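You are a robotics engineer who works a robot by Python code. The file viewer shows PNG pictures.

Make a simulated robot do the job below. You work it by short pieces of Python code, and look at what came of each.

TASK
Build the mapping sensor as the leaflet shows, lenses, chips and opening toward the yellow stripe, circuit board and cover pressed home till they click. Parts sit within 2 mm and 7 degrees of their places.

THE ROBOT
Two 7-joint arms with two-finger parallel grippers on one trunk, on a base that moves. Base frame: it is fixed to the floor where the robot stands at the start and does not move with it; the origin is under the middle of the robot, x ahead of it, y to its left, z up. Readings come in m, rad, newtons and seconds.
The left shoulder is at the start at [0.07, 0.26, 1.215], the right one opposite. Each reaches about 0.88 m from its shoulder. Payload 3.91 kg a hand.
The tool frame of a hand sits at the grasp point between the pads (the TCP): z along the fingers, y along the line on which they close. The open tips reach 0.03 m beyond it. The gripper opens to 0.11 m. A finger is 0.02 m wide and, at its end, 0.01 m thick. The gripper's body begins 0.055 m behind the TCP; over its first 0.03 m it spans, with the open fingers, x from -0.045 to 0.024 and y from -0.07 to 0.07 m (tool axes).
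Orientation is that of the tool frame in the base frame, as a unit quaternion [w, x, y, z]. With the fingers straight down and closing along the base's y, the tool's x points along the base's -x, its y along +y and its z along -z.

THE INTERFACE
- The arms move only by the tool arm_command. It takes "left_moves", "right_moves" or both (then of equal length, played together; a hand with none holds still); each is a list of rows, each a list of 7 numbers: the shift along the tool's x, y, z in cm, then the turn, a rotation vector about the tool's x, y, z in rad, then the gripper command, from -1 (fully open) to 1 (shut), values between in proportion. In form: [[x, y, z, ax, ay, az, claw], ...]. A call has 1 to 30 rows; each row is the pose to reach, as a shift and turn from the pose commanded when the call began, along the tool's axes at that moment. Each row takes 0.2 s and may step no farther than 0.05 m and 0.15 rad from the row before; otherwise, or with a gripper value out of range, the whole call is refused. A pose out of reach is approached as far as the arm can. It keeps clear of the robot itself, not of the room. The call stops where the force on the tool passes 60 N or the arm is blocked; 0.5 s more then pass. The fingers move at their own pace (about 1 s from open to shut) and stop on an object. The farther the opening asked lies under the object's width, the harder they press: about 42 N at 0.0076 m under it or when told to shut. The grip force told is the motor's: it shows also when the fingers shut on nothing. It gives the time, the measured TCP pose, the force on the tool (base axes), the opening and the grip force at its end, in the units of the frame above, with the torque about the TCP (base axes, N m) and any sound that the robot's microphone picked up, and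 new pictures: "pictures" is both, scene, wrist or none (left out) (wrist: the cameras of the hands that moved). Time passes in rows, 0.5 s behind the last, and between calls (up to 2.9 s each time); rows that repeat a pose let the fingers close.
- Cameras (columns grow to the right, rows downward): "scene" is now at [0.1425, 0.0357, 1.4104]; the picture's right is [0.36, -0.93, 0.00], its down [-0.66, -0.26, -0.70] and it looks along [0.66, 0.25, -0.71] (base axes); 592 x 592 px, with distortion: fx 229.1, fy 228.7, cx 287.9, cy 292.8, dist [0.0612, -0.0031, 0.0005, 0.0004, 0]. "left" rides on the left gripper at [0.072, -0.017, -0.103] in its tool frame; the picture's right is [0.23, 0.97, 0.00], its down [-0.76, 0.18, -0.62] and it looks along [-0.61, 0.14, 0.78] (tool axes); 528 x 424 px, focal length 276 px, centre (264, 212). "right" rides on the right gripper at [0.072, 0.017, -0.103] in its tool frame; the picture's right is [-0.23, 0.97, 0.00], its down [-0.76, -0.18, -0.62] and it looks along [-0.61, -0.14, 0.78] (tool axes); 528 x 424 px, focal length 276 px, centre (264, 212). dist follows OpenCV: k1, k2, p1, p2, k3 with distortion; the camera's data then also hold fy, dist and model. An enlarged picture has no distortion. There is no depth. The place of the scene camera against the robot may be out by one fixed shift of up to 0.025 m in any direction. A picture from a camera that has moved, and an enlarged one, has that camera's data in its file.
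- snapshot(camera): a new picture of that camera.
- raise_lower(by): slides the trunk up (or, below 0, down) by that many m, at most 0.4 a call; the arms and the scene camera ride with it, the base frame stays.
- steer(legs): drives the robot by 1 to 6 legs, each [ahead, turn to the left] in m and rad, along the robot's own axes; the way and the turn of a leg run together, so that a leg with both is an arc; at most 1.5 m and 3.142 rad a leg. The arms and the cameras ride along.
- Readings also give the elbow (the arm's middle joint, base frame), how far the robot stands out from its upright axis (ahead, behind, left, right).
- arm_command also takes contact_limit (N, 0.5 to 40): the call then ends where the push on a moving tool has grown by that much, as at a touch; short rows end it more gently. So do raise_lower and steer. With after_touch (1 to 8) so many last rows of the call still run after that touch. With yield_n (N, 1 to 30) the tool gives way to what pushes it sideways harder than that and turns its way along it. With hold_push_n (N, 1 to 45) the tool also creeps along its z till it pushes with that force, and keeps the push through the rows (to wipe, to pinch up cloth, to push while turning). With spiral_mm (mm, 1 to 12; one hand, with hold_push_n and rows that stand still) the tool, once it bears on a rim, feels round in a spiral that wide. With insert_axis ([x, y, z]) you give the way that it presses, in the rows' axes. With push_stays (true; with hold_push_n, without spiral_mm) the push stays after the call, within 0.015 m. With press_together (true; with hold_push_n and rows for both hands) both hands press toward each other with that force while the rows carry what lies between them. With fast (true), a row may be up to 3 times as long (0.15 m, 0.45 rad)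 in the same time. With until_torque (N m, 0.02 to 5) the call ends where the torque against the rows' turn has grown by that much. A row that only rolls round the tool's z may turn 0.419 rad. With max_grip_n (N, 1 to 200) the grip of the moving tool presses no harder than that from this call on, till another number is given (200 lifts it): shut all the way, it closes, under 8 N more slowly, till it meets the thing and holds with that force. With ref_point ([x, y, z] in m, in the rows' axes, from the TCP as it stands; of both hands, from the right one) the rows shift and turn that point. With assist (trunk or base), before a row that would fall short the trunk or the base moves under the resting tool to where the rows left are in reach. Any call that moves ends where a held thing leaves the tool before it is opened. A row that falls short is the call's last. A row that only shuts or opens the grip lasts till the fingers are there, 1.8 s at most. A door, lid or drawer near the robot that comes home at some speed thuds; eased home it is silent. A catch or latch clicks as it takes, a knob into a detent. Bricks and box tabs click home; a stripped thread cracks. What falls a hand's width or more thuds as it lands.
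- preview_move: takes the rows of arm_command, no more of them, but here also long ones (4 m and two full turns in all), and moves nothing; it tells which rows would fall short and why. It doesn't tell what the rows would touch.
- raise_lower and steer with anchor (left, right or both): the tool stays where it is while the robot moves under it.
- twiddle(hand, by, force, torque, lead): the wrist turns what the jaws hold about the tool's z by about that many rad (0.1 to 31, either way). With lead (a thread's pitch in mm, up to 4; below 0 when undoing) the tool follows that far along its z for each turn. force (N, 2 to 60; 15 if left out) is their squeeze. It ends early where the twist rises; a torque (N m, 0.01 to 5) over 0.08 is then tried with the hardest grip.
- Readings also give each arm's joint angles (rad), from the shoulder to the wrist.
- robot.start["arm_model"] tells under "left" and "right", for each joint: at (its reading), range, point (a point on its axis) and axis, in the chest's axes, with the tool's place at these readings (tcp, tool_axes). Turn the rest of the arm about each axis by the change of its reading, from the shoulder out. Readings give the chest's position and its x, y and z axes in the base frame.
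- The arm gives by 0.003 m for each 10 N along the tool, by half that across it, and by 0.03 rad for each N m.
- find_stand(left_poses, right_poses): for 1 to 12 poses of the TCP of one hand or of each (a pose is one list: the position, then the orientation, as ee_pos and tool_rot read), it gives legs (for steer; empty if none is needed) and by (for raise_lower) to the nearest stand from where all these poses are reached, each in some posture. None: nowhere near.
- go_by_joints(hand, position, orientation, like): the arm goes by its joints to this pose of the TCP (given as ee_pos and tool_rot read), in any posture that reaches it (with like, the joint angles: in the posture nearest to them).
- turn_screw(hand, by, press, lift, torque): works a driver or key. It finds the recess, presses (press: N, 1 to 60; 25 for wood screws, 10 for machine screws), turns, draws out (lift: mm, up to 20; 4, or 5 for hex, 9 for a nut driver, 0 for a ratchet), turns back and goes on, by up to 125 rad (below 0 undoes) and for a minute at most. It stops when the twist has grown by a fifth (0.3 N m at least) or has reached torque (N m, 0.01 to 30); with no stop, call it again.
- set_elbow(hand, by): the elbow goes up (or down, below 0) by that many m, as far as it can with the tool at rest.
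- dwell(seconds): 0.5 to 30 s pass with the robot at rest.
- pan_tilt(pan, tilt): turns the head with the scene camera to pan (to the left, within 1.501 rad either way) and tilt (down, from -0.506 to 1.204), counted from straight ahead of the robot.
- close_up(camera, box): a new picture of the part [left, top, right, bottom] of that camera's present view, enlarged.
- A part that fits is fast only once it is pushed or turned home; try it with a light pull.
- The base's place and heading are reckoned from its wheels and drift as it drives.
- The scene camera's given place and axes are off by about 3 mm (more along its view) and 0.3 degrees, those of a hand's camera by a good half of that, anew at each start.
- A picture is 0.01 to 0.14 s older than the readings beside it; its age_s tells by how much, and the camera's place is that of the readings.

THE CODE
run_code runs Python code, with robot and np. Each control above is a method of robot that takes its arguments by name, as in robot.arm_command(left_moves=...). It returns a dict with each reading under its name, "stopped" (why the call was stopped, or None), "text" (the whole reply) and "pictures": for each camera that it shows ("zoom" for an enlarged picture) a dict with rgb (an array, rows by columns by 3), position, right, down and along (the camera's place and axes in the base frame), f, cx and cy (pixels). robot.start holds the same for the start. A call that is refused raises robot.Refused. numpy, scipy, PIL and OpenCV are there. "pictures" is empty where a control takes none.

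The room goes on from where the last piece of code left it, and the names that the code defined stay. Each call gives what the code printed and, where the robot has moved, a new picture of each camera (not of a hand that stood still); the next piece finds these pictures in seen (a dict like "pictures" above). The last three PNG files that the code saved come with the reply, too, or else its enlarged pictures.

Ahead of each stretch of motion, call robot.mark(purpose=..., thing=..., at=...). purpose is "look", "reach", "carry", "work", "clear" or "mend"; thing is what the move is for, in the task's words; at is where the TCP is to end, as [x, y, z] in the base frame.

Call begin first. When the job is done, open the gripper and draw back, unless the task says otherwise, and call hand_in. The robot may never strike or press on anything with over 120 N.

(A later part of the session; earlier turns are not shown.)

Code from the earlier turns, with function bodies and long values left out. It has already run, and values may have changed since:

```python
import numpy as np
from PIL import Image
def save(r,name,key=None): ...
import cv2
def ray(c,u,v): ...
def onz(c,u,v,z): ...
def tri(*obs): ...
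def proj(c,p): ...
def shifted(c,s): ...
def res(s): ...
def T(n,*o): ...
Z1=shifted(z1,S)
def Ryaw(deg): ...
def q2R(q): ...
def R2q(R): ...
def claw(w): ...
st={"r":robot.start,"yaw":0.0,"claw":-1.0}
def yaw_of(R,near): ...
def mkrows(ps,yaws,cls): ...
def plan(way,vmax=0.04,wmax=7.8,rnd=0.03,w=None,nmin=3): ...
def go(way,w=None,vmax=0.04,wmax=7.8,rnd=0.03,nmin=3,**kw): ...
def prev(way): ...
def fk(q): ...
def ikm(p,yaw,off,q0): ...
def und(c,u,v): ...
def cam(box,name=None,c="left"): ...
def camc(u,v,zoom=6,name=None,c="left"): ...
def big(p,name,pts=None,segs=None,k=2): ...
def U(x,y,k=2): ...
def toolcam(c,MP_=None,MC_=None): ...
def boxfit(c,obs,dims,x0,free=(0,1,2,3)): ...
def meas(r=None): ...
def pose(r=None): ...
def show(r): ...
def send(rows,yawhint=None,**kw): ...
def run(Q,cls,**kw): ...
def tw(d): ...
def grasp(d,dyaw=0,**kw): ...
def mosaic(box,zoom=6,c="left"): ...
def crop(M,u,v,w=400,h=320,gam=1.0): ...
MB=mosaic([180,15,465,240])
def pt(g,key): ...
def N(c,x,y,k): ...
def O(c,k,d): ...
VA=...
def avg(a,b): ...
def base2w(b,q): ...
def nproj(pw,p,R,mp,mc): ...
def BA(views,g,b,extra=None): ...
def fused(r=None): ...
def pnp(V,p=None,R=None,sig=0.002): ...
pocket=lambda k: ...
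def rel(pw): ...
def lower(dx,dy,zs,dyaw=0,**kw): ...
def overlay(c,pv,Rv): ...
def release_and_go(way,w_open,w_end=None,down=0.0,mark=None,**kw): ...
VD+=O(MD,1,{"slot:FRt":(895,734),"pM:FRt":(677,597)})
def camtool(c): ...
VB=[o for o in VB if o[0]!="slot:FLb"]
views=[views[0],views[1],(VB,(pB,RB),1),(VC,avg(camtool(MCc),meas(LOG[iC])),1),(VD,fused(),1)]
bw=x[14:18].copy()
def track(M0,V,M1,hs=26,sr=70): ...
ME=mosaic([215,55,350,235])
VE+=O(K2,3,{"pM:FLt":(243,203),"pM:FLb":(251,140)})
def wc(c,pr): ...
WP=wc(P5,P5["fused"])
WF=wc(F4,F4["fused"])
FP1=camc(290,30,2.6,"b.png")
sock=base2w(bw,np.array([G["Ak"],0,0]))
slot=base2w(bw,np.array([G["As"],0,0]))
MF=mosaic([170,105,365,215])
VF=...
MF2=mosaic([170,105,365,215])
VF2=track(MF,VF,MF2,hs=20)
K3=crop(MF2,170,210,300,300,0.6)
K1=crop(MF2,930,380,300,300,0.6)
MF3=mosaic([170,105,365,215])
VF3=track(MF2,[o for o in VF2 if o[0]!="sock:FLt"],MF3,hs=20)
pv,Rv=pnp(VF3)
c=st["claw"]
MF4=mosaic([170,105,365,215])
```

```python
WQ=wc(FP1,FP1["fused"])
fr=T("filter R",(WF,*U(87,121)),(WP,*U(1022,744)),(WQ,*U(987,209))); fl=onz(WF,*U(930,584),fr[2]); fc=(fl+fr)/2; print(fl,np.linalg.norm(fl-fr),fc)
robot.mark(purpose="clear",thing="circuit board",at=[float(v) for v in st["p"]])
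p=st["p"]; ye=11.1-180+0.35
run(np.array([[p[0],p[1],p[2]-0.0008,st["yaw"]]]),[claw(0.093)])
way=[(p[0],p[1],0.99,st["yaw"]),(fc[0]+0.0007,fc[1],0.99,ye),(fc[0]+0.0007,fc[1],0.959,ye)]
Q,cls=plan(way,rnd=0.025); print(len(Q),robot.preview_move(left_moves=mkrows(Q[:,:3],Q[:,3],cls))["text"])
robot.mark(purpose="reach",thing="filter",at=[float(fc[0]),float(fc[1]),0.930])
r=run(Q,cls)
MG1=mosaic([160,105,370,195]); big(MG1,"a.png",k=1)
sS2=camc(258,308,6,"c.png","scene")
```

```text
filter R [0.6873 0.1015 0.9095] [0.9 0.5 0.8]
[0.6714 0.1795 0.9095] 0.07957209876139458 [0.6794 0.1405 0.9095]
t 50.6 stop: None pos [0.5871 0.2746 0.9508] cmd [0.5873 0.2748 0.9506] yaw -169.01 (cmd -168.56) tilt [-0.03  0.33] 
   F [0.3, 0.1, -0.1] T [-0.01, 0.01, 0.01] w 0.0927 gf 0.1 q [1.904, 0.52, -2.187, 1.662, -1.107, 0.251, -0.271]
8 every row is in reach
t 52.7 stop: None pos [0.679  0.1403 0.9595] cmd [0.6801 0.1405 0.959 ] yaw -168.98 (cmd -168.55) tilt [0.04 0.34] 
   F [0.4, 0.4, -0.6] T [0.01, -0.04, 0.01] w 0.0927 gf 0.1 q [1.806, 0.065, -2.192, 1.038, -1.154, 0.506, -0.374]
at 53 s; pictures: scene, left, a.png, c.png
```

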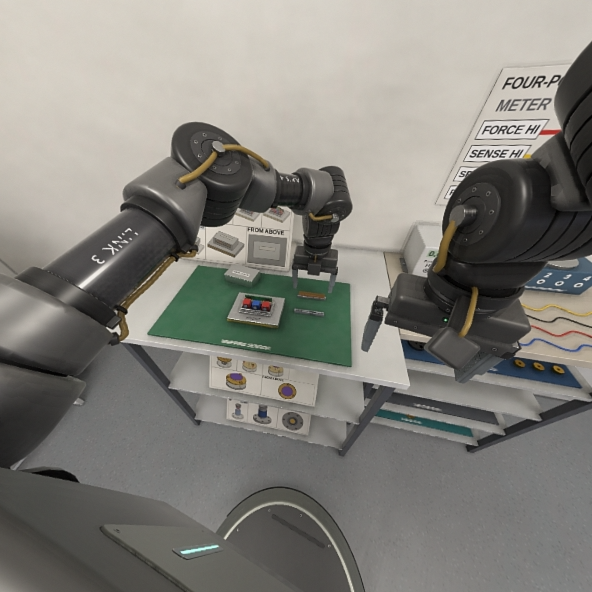

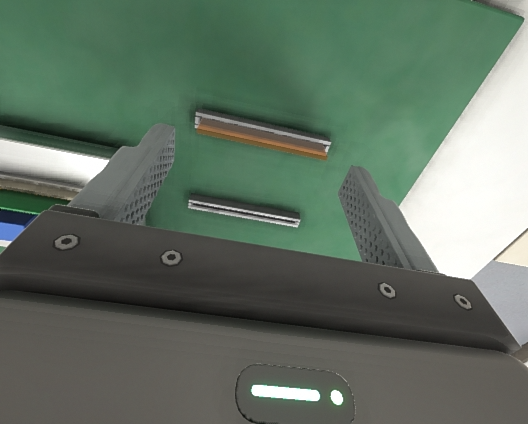

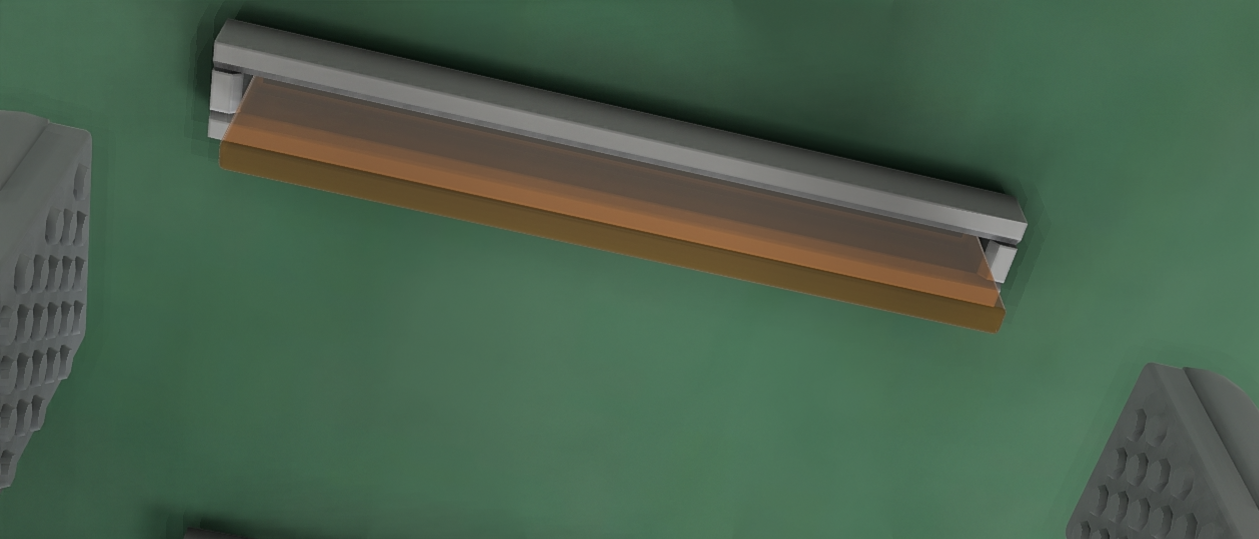

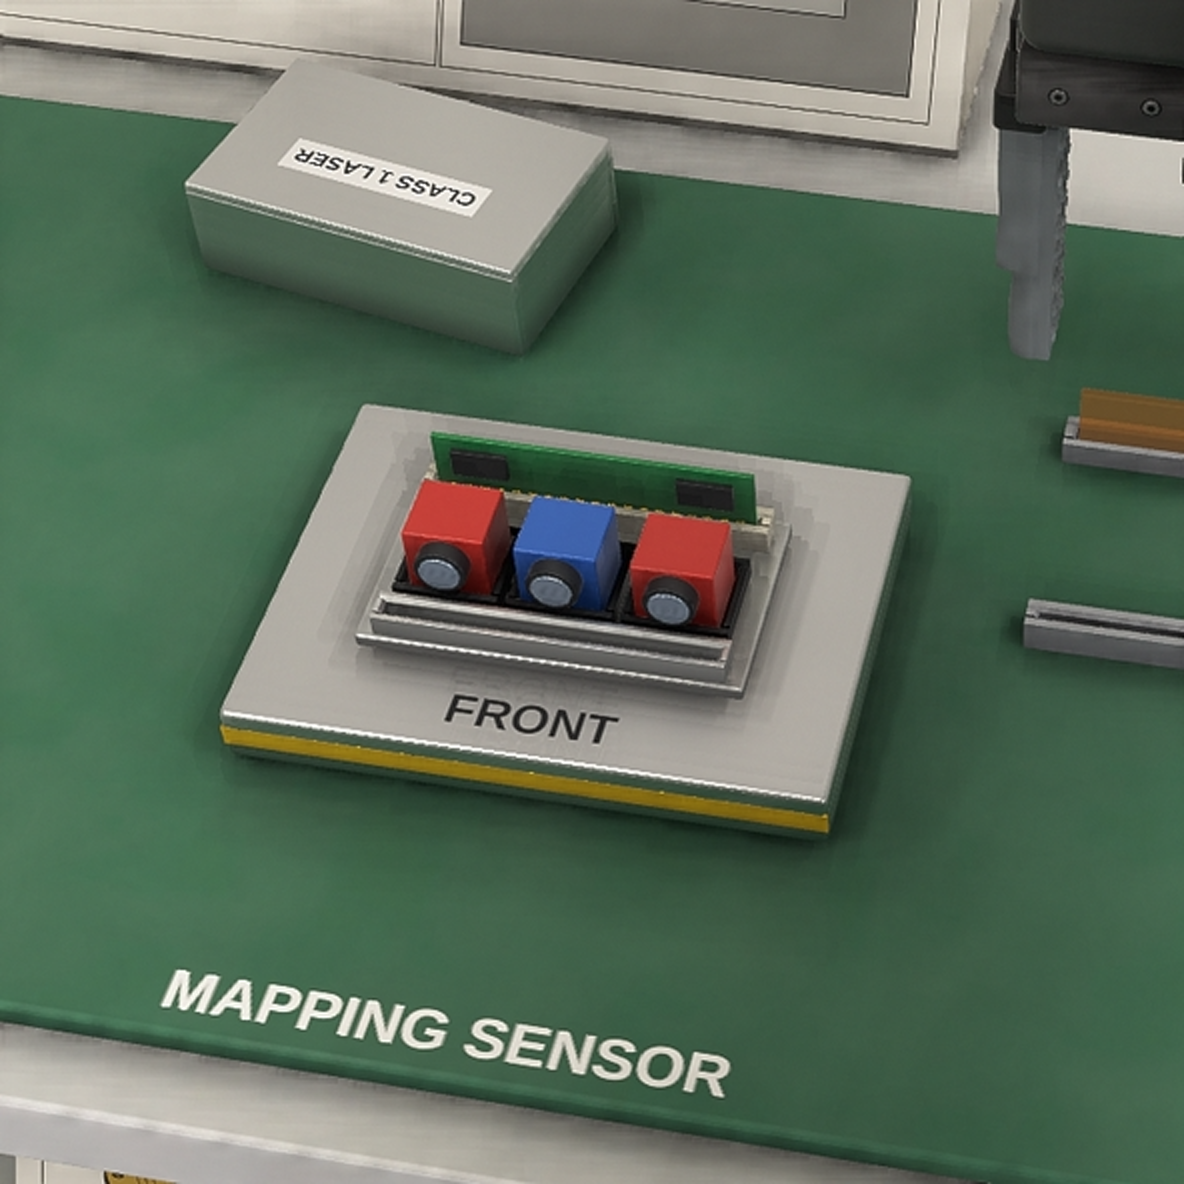

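```python
tc=toolcam(MG1)
for z in (0.048,0.049,0.050,0.051):
    a=(onz(tc,220,140,z)+onz(tc,219,166,z))/2; b=(onz(tc,1005,310,z)+onz(tc,997,334,z))/2; print(z,a,b,"%.4f"%np.linalg.norm(a-b),(a+b)/2,"%.2f"%np.degrees(np.arctan2(-(b-a)[0],(b-a)[1])),onz(tc,220,140,z)-onz(tc,219,166,z))
for z in (0.062,0.063,0.064):
    a=onz(tc,214,41,z); b=onz(tc,1027,224,z); c_=onz(tc,208,135,z); print("holder",z,a,b,c_,"%.4f"%np.linalg.norm(a-b))
fP=fused(); W1=wc(MG1,fP)
fr=T("filter R",(WF,*U(87,121)),(WP,*U(1022,744)),(WQ,*U(987,209)),(W1,1001,322)); fl=T("filter L",(WF,*U(930,584)),(W1,219.5,153))
print(fP[1].T@(fl-fP[0]),fP[1].T@(fr-fP[0]))
```

```text
0.048 [ 0.0027 -0.0392  0.048 ] [0.0028 0.039  0.048 ] 0.0783 [ 0.0028 -0.0001  0.048 ] -0.03 [ 0.0026 -0.0001  0.    ]
0.049 [ 0.0023 -0.0394  0.049 ] [0.0023 0.0394 0.049 ] 0.0788 [ 0.0023 -0.      0.049 ] -0.03 [ 0.0026 -0.0001  0.    ]
0.05 [ 0.0018 -0.0396  0.05  ] [0.0019 0.0398 0.05  ] 0.0793 [0.0019 0.0001 0.05  ] -0.03 [ 0.0026 -0.0001  0.    ]
0.051 [ 0.0014 -0.0397  0.051 ] [0.0014 0.0401 0.051 ] 0.0798 [0.0014 0.0002 0.051 ] -0.03 [ 0.0026 -0.0001  0.    ]
holder 0.062 [ 0.0079 -0.0428  0.062 ] [0.008  0.0426 0.062 ] [-0.0019 -0.0427  0.062 ] 0.0855
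holder 0.063 [ 0.0075 -0.043   0.063 ] [0.0076 0.043  0.063 ] [-0.0023 -0.0429  0.063 ] 0.0860
holder 0.064 [ 0.0071 -0.0432  0.064 ] [0.0072 0.0433 0.064 ] [-0.0028 -0.043   0.064 ] 0.0865
filter R [0.6876 0.1013 0.9087] [1.1 0.5 0.6 0.2]
filter L [0.6717 0.1799 0.9074] [0.3 0.3]
[ 0.0008 -0.0402  0.0522] [0.0013 0.04   0.0507]
at 53 s; pictures: none, as the robot has not moved
```

```python
r=grasp([-0.0010,0.0001,0.0303],0.03,max_grip_n=20)
MG2=mosaic([165,105,365,205]); big(MG2,"a.png",k=1)
```

```text
t 55.4 stop: None pos [0.6789 0.1394 0.9291] cmd [0.6791 0.1402 0.9287] yaw -169.01 (cmd -168.52) tilt [0.1 0.4] 
   F [-0.4, -0.2, 0.4] T [-0.01, 0.04, -0.04] w 0.079 gf 20.5 q [1.751, 0.059, -2.199, 1.019, -1.124, 0.471, -0.372]
at 55 s; pictures: scene, left, a.png
```

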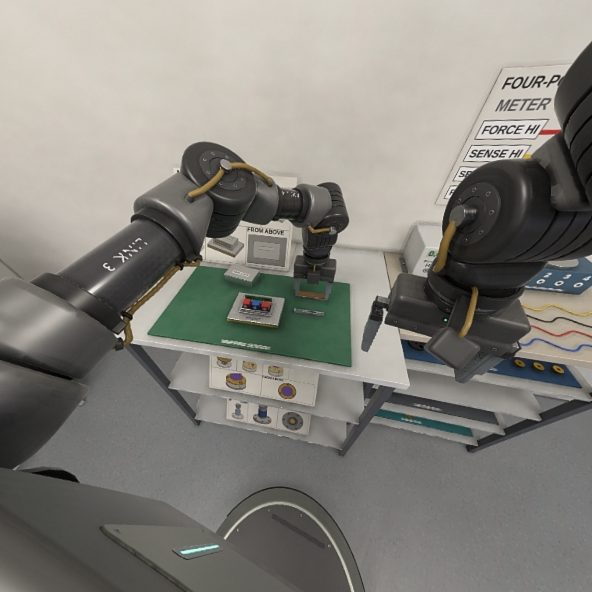

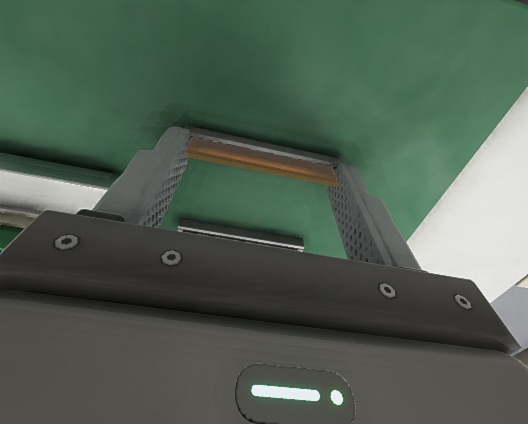

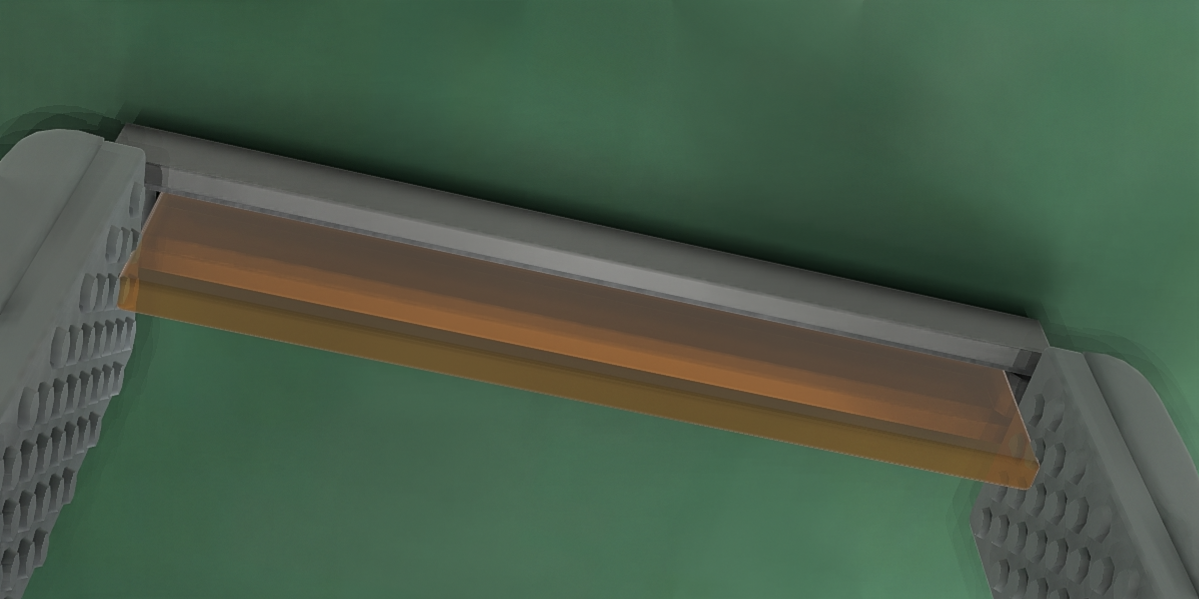

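```python
ye=np.degrees(bw[3])-180+0.35
t=slot-Ryaw(ye)@np.array([0.0026,0,0])+[0.0007,-0.0001,0]; p=st["p"]; y=st["yaw"]
way=[(p[0],p[1],0.998,y),(t[0]-0.002,t[1],0.998,ye),(t[0],t[1],0.9615,ye)]
robot.mark(purpose="carry",thing="filter",at=[float(t[0]),float(t[1]),0.951])
r=go(way,rnd=0.018,vmax=0.026)
MH=mosaic([165,30,385,200]); pv,Rv=fused(); big(MH,"d.png",k=1)
sS2=camc(258,308,6,"c.png","scene")
```

```text
t 58.5 stop: None pos [0.5436 0.2667 0.9621] cmd [0.5441 0.266  0.9615] yaw -168.94 (cmd -168.46) tilt [0.1  0.36] 
   F [0.8, 0.1, 0.1] T [0.01, -0.02, 0.02] w 0.0789 gf 20.3 q [1.923, 0.583, -2.119, 1.861, -1.161, 0.188, -0.143]
at 58 s; pictures: scene, left, d.png, c.png
```

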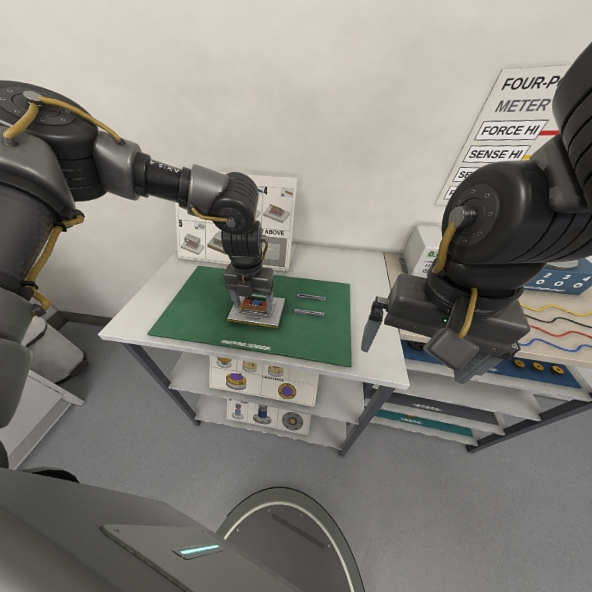

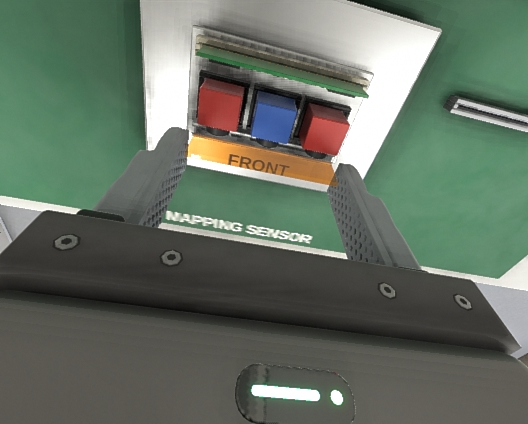

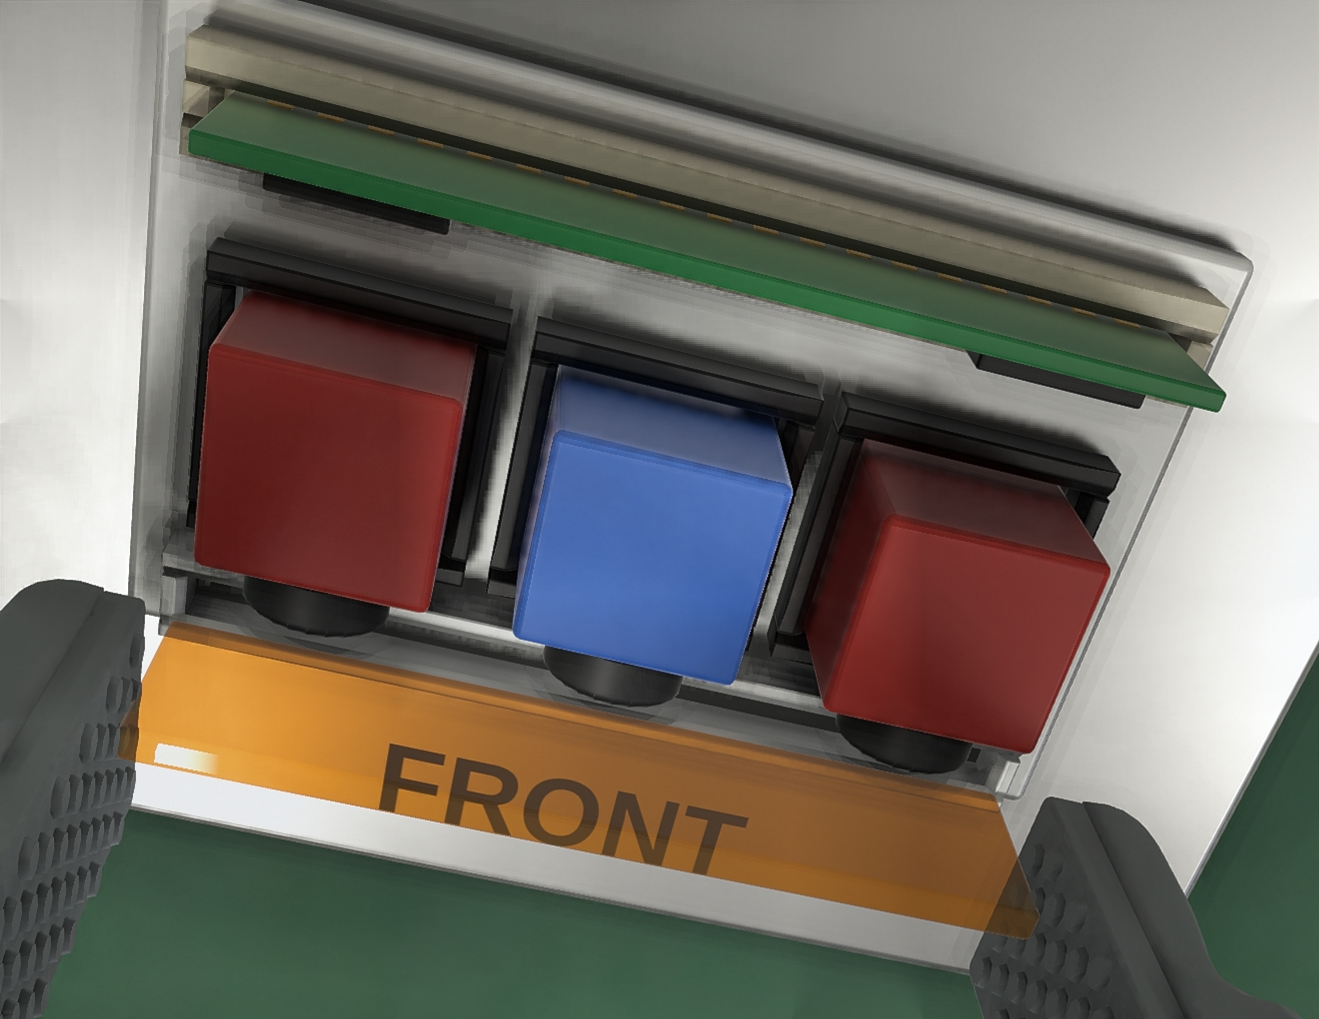

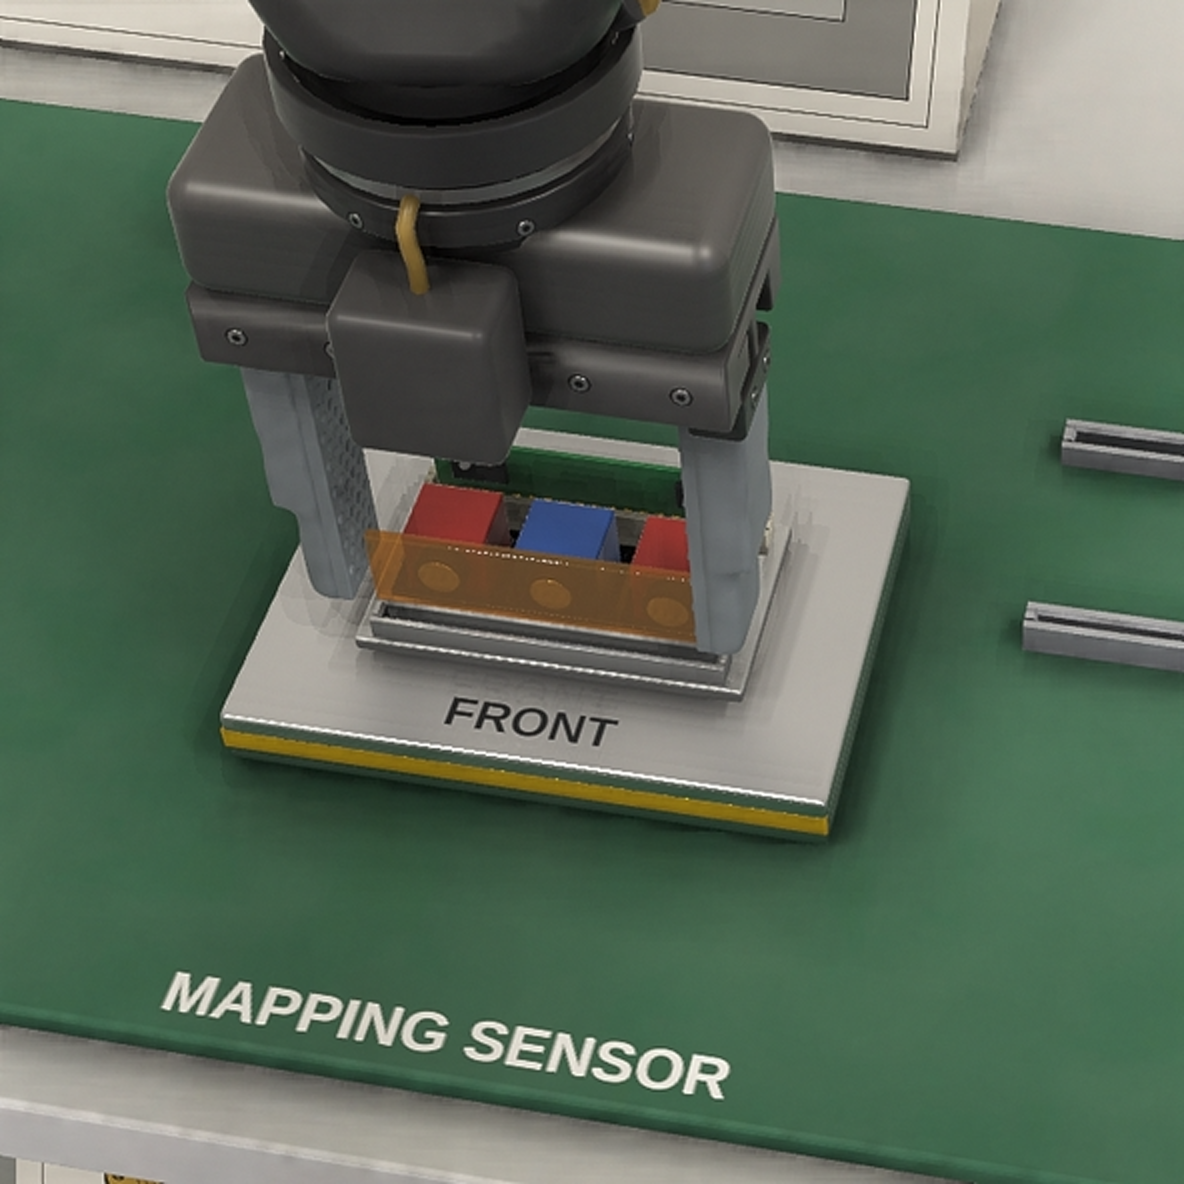

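```python
VH=O(MH,1,{"sock:BLb":(205,24),"sock:BLt":(187,41),"sock:FLt":(179,152),"sock:BRt":(1228,310),"pL:BLt":(207,252),"pL:BLb":(218,238),"pL:BRt":(511,325),"pM:BLt":(536,332),"pM:BLb":(539,317),"pM:BRt":(823,401),"pR:BLt":(846,407),"pR:BLb":(842,391),"pR:BRt":(1120,474),"slot:BLt":(163,553),"slot:FLt":(158,632)})
pv,Rv=pnp(VH); print("slot floor in tool",rel(slot),"yaw",yaw_of(Rv,-169)+180-np.degrees(bw[3]),Rv[:,2])
K3=crop(MH,200,650,300,300,0.6); big(K3,"a.png",k=3,segs=overlay(K3,pv,Rv))
K1=crop(MH,980,820,300,300,0.6); big(K1,"b.png",k=3,segs=overlay(K1,pv,Rv))
tc=toolcam(MH)
for nm,A_,B_,zs in (("bottom",(170,622),(995,795),(0.041,0.042,0.043)),("top front",(119,757),(1030,939),(0.020,0.021))):
    for z in zs:
        a=onz(tc,*A_,z); b=onz(tc,*B_,z); print(nm,z,a,b,"%.4f"%np.linalg.norm(a-b),(a+b)/2,"%.2f"%np.degrees(np.arctan2(-(b-a)[0],(b-a)[1])))
```

```text
pnp d [-0.55 -0.13  0.49 -0.26  0.58  0.06] res [-1.3  0.9 -0.  -5.1  0.4  1.6  0.3 -0.6  0.7 -1.4  0.2 -0.3 -1.3 -0.3  0.5 -0.7 -0.8 -0.3 -0.4  0.5  2.   0.7 -0.2  0.5 -0.7  0.3  0.6 -0.3  0.
  2.5]
slot floor in tool [0.0031 0.0007 0.0537] yaw -0.12539949256214733 [-0.0069  0.0015 -1.    ]
bottom 0.041 [ 0.0037 -0.0397  0.041 ] [0.0041 0.0397 0.041 ] 0.0794 [ 0.0039 -0.      0.041 ] -0.31
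bottom 0.042 [ 0.0032 -0.0399  0.042 ] [0.0036 0.0401 0.042 ] 0.0800 [0.0034 0.0001 0.042 ] -0.31
bottom 0.043 [ 0.0027 -0.0401  0.043 ] [0.0032 0.0404 0.043 ] 0.0805 [0.003  0.0002 0.043 ] -0.31
top front 0.02 [ 0.0009 -0.0395  0.02  ] [0.0011 0.0399 0.02  ] 0.0794 [0.001  0.0002 0.02  ] -0.18
top front 0.021 [ 0.0003 -0.0397  0.021 ] [0.0006 0.0403 0.021 ] 0.0800 [0.0004 0.0003 0.021 ] -0.18
at 58 s; pictures: a.png, b.png
```

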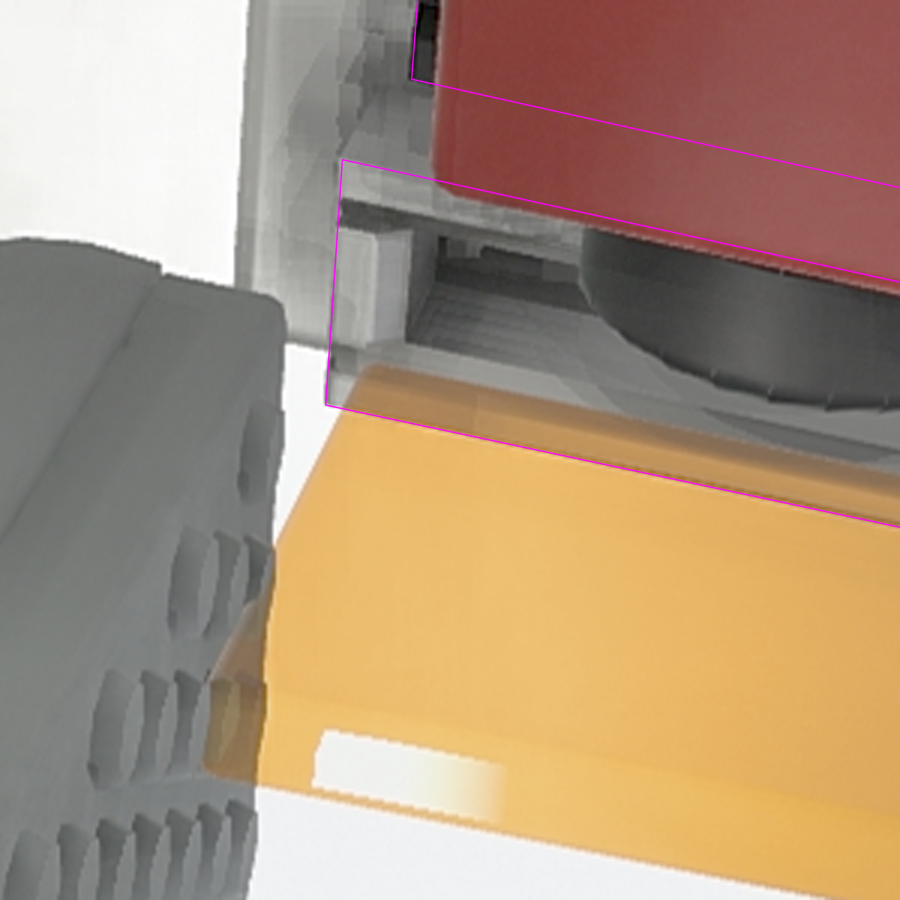

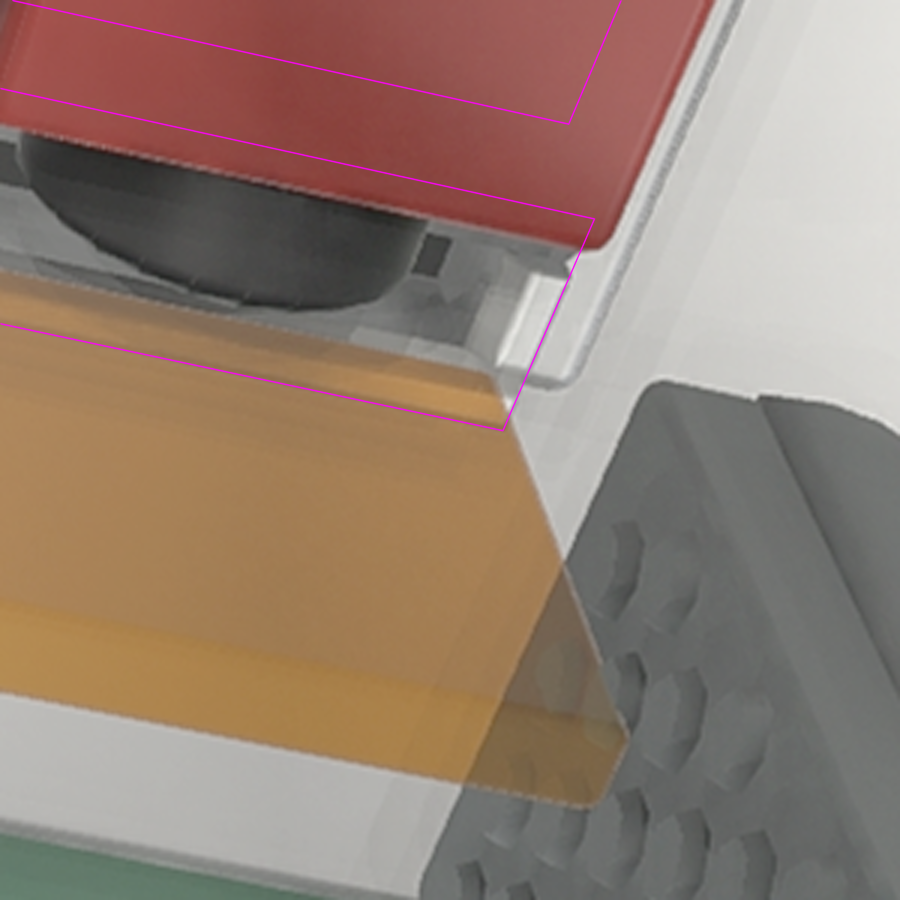

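```python
r=lower(0.0013,-0.0002,[1.2,3.2,4.8],contact_limit=5)
MH2=mosaic([165,30,385,200]); VH2=track(MH,[o for o in VH if o[0] not in("slot:FLt","sock:BLt")],MH2,hs=20); print([o[0] for o in VH2])
pv,Rv=pnp(VH2); print("slot floor in tool",rel(slot),"yaw",yaw_of(Rv,-169)+180-np.degrees(bw[3]))
K3=crop(MH2,200,650,300,300,0.6); big(K3,"a.png",k=3,segs=overlay(K3,pv,Rv))
K1=crop(MH2,980,820,300,300,0.6); big(K1,"b.png",k=3,segs=overlay(K1,pv,Rv))
```

```text
t 59.4 stop: None pos [0.5448 0.2654 0.9569] cmd [0.5453 0.2664 0.9567] yaw -169.01 (cmd -168.46) tilt [0.12 0.36] 
   F [0.2, 0.2, 0.0] T [0.0, -0.01, 0.02] w 0.0789 gf 20.3 q [1.913, 0.578, -2.121, 1.85, -1.155, 0.183, -0.15]
['sock:BLb', 'sock:FLt', 'sock:BRt', 'pL:BLt', 'pL:BLb', 'pL:BRt', 'pM:BLt', 'pM:BLb', 'pM:BRt', 'pR:BLt', 'pR:BLb', 'pR:BRt']
pnp d [-0.02  0.62  0.51 -0.68 -0.49 -0.22] res [-1.1  0.6  0.7  0.5  0.7 -0.7  0.4 -0.6  0.6 -0.4 -1.8 -0.   0.1 -0.4 -0.8 -0.9 -0.5  0.7  2.   1.1  0.1 -0.1 -0.6  0.4]
slot floor in tool [ 0.0015 -0.0003  0.0485] yaw -0.21250669227354457
at 59 s; pictures: scene, left, a.png, b.png
```

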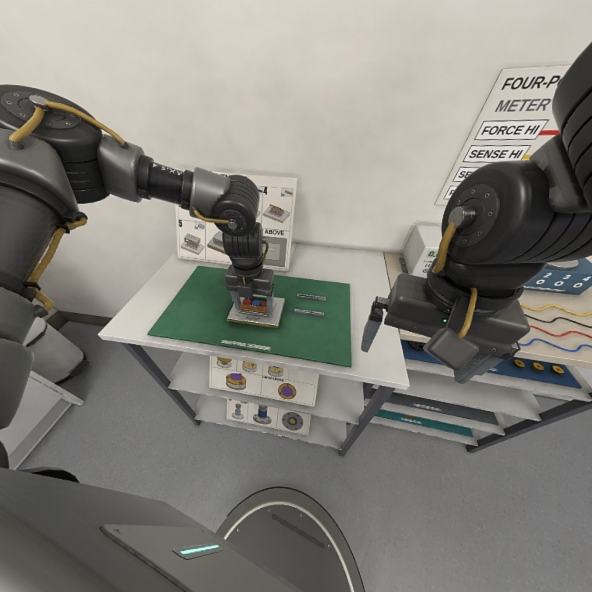

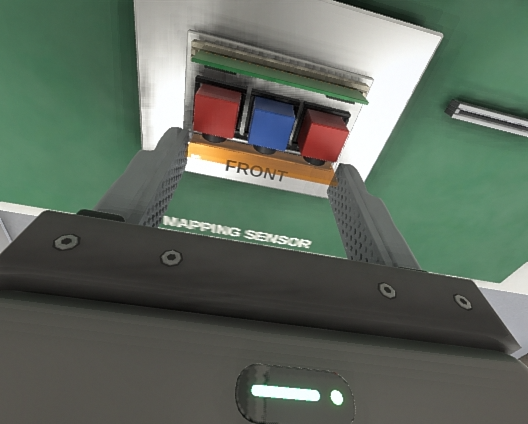

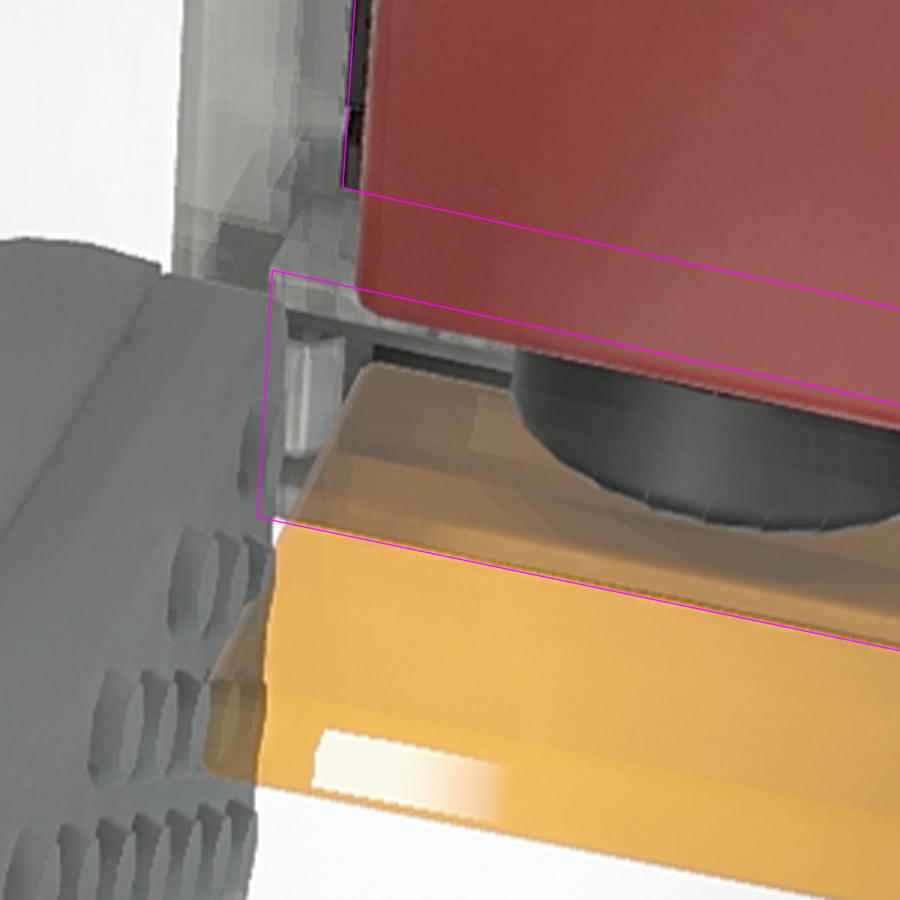

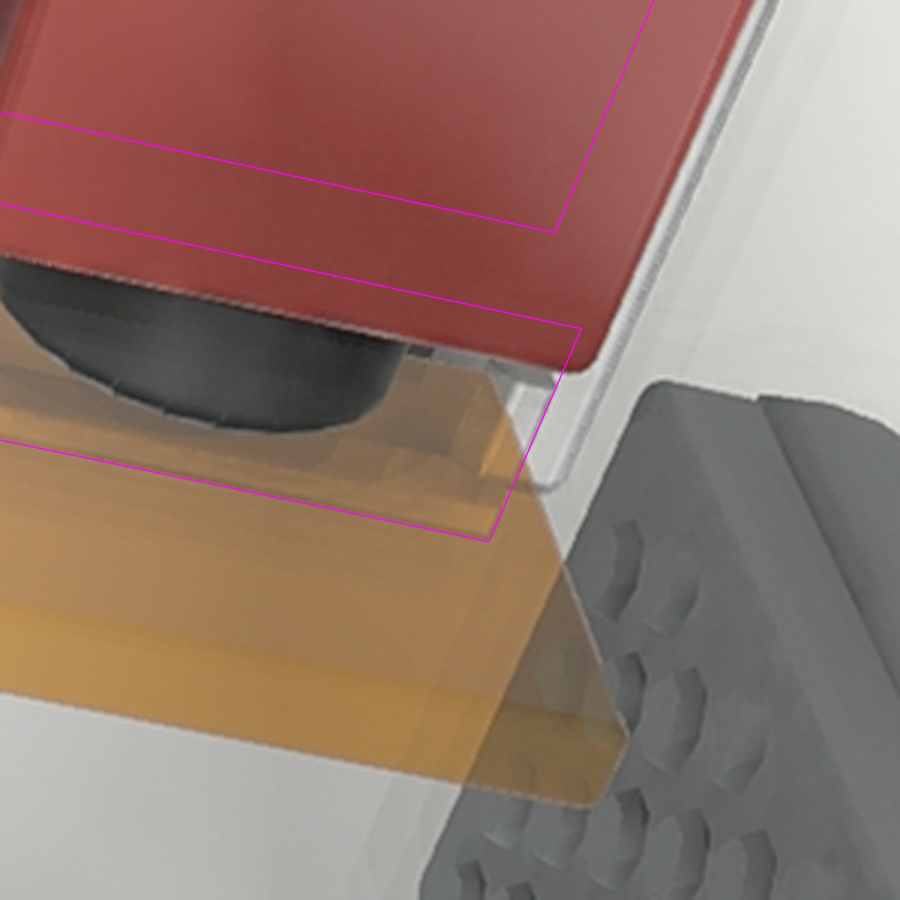

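```python
r=lower(-0.0004,-0.0004,[0.6,1.8,3.2,4.6,5.8,6.9],contact_limit=5)
MH3=mosaic([165,30,385,200]); VH3=track(MH2,VH2,MH3,hs=20); print([o[0] for o in VH3])
pv,Rv=pnp(VH3); print("slot floor in tool",rel(slot),"yaw",yaw_of(Rv,-169)+180-np.degrees(bw[3]))
big(MH3,"a.png",k=1)
sS2=camc(258,308,6,"c.png","scene")
```

```text
t 60.8 stop: None pos [0.5448 0.2661 0.9509] cmd [0.5448 0.2667 0.9498] yaw -168.96 (cmd -168.46) tilt [0.11 0.39] 
   F [0.6, 0.2, 0.2] T [-0.04, 0.0, -0.02] w 0.0789 gf 20.2 q [1.916, 0.574, -2.147, 1.852, -1.129, 0.18, -0.147]
['sock:BLb', 'sock:FLt', 'sock:BRt', 'pL:BLt', 'pL:BLb', 'pL:BRt', 'pM:BLt', 'pM:BLb', 'pM:BRt', 'pR:BLt', 'pR:BLb', 'pR:BRt']
pnp d [-0.56  0.58  0.11 -0.67 -0.52 -2.19] res [-0.9  0.9  0.9 -0.4  2.1 -0.3  0.2  0.1  1.  -0.6 -2.3  0.4  0.1 -0.1 -0.9 -1.4 -0.7  0.8  2.2  1.3 -0.2 -0.4 -0.6 -0. ]
slot floor in tool [0.0018 0.0005 0.0421] yaw -0.2757714923895467
at 61 s; pictures: scene, left, a.png, c.png
```

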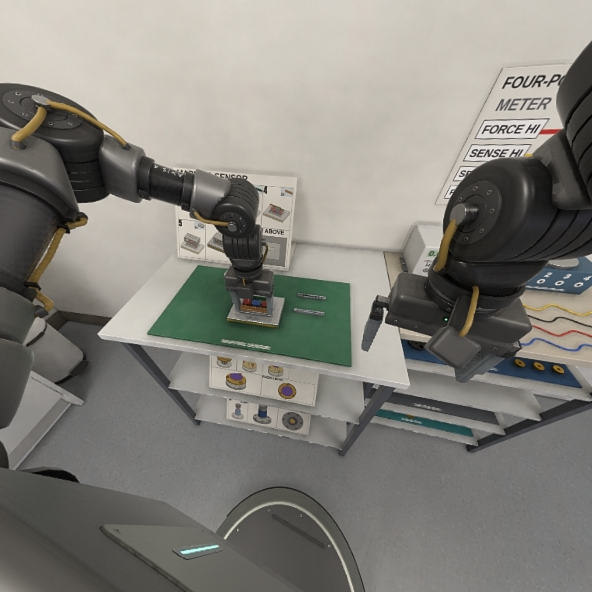

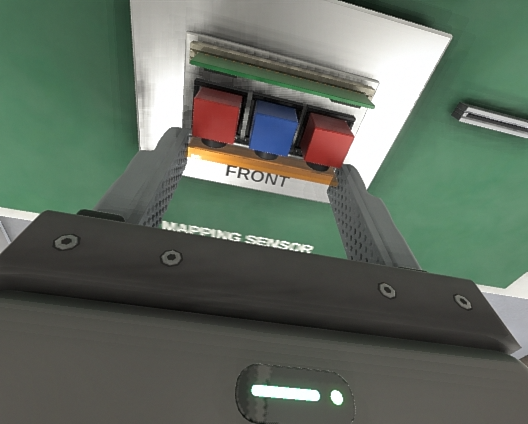

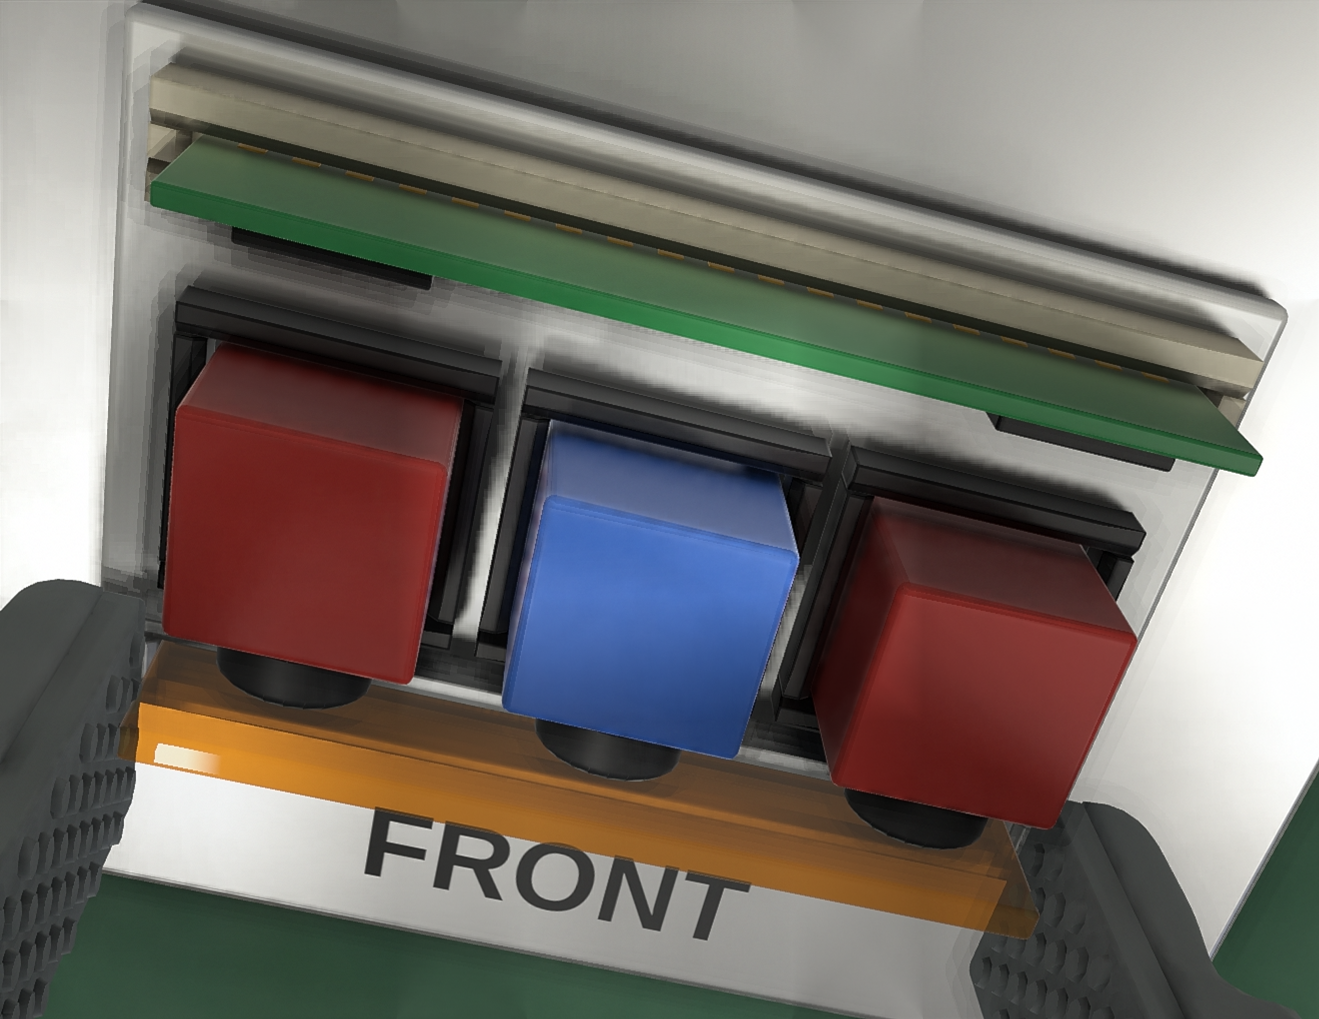

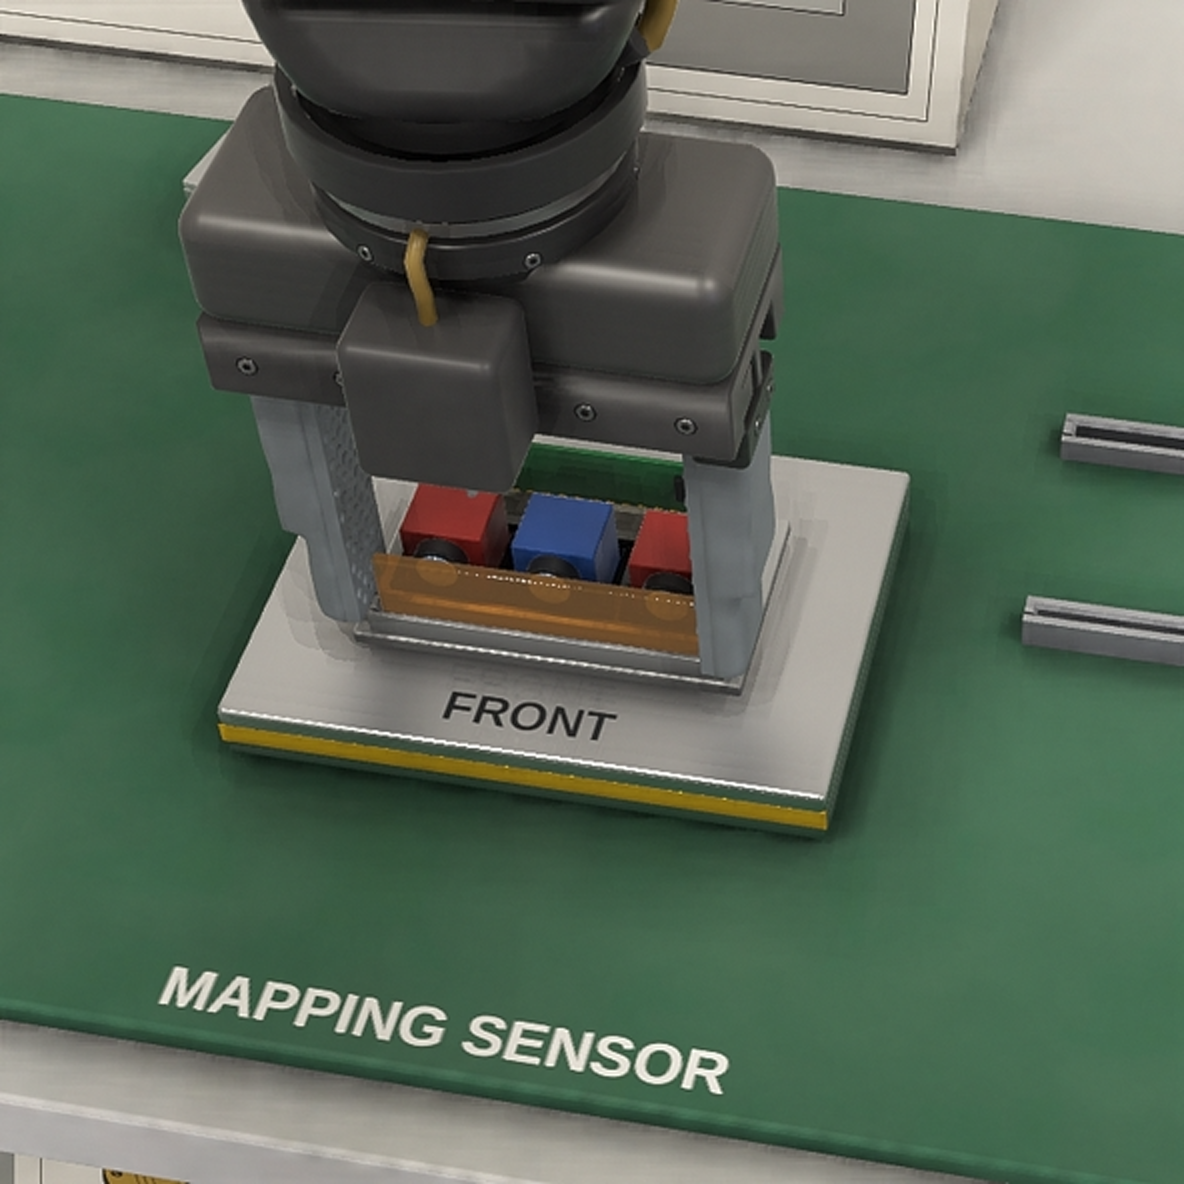

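```python
bl_,br_=onz(Z1,36,470,0.884),onz(Z1,530,528,0.884); e_=(bl_-br_)/np.linalg.norm(bl_-br_)
for b_,uv in ((br_,(570,112)),(bl_,(25,76))):
    o,d=ray(Z1,*uv); p=o+d*((b_-o)@e_)/(d@e_); print("top",p,"lean",np.degrees(np.arctan2(np.linalg.norm((p-b_)[:2]),p[2]-b_[2])))
def w2b(pw): return (Ryaw(np.degrees(bw[3])).T@(pw-bw[:3]))*[1,1,-1]
PV={}
import io,contextlib
with contextlib.redirect_stdout(io.StringIO()):
    PV["B"]=pnp(VB,*views[2][1]); PV["D"]=pnp(VD,*views[4][1]); PV["A"]=pnp(VA,*views[1][1]); PV["E"]=pnp(VE,*camtool(ME)); PV["F"]=pnp(VF,*camtool(MF)); PV["H"]=pnp(VH3,*camtool(MH3))
def ortho(c,pr,h,a0,a1,b0,b1,k=10):
    A_,B_=np.meshgrid(np.arange(a0*k,a1*k)/k/1000,np.arange(b0*k,b1*k)/k/1000,indexing="ij")
    P=np.stack([A_,B_,np.full_like(A_,-h)],-1)@Ryaw(np.degrees(bw[3])).T+bw[:3]
    uv=proj(wc(c,pr),P).astype(np.float32); return cv2.remap(c["rgb"],uv[...,0],uv[...,1],cv2.INTER_LINEAR)
o1=ortho(MB,PV["B"],0.0,-40,35,-55,55); o2=ortho(MH3,PV["H"],0.0,-40,35,-55,55); o3=ortho(MB,PV["B"],-0.004,-60,60,-80,80,k=7)
Image.fromarray(o1).save("a.png"); Image.fromarray(o2).save("b.png"); Image.fromarray(o3).save("c.png")
r=prev([(0.545,0.266,0.99,-169),(0.679,0.38,0.99,0.5),(0.679,0.38,0.93,0.5),(0.679,0.38,1.0,0.5),(0.566,0.27,1.0,-169),(0.566,0.27,0.95,-169)])
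```

```text
top [0.9206 0.2782 1.1453] lean 29.512104214249437
top [0.8466 0.6948 1.1445] lean 30.106651776606927
10 every row is in reach
at 61 s; pictures: scene, a.png, b.png, c.png
```

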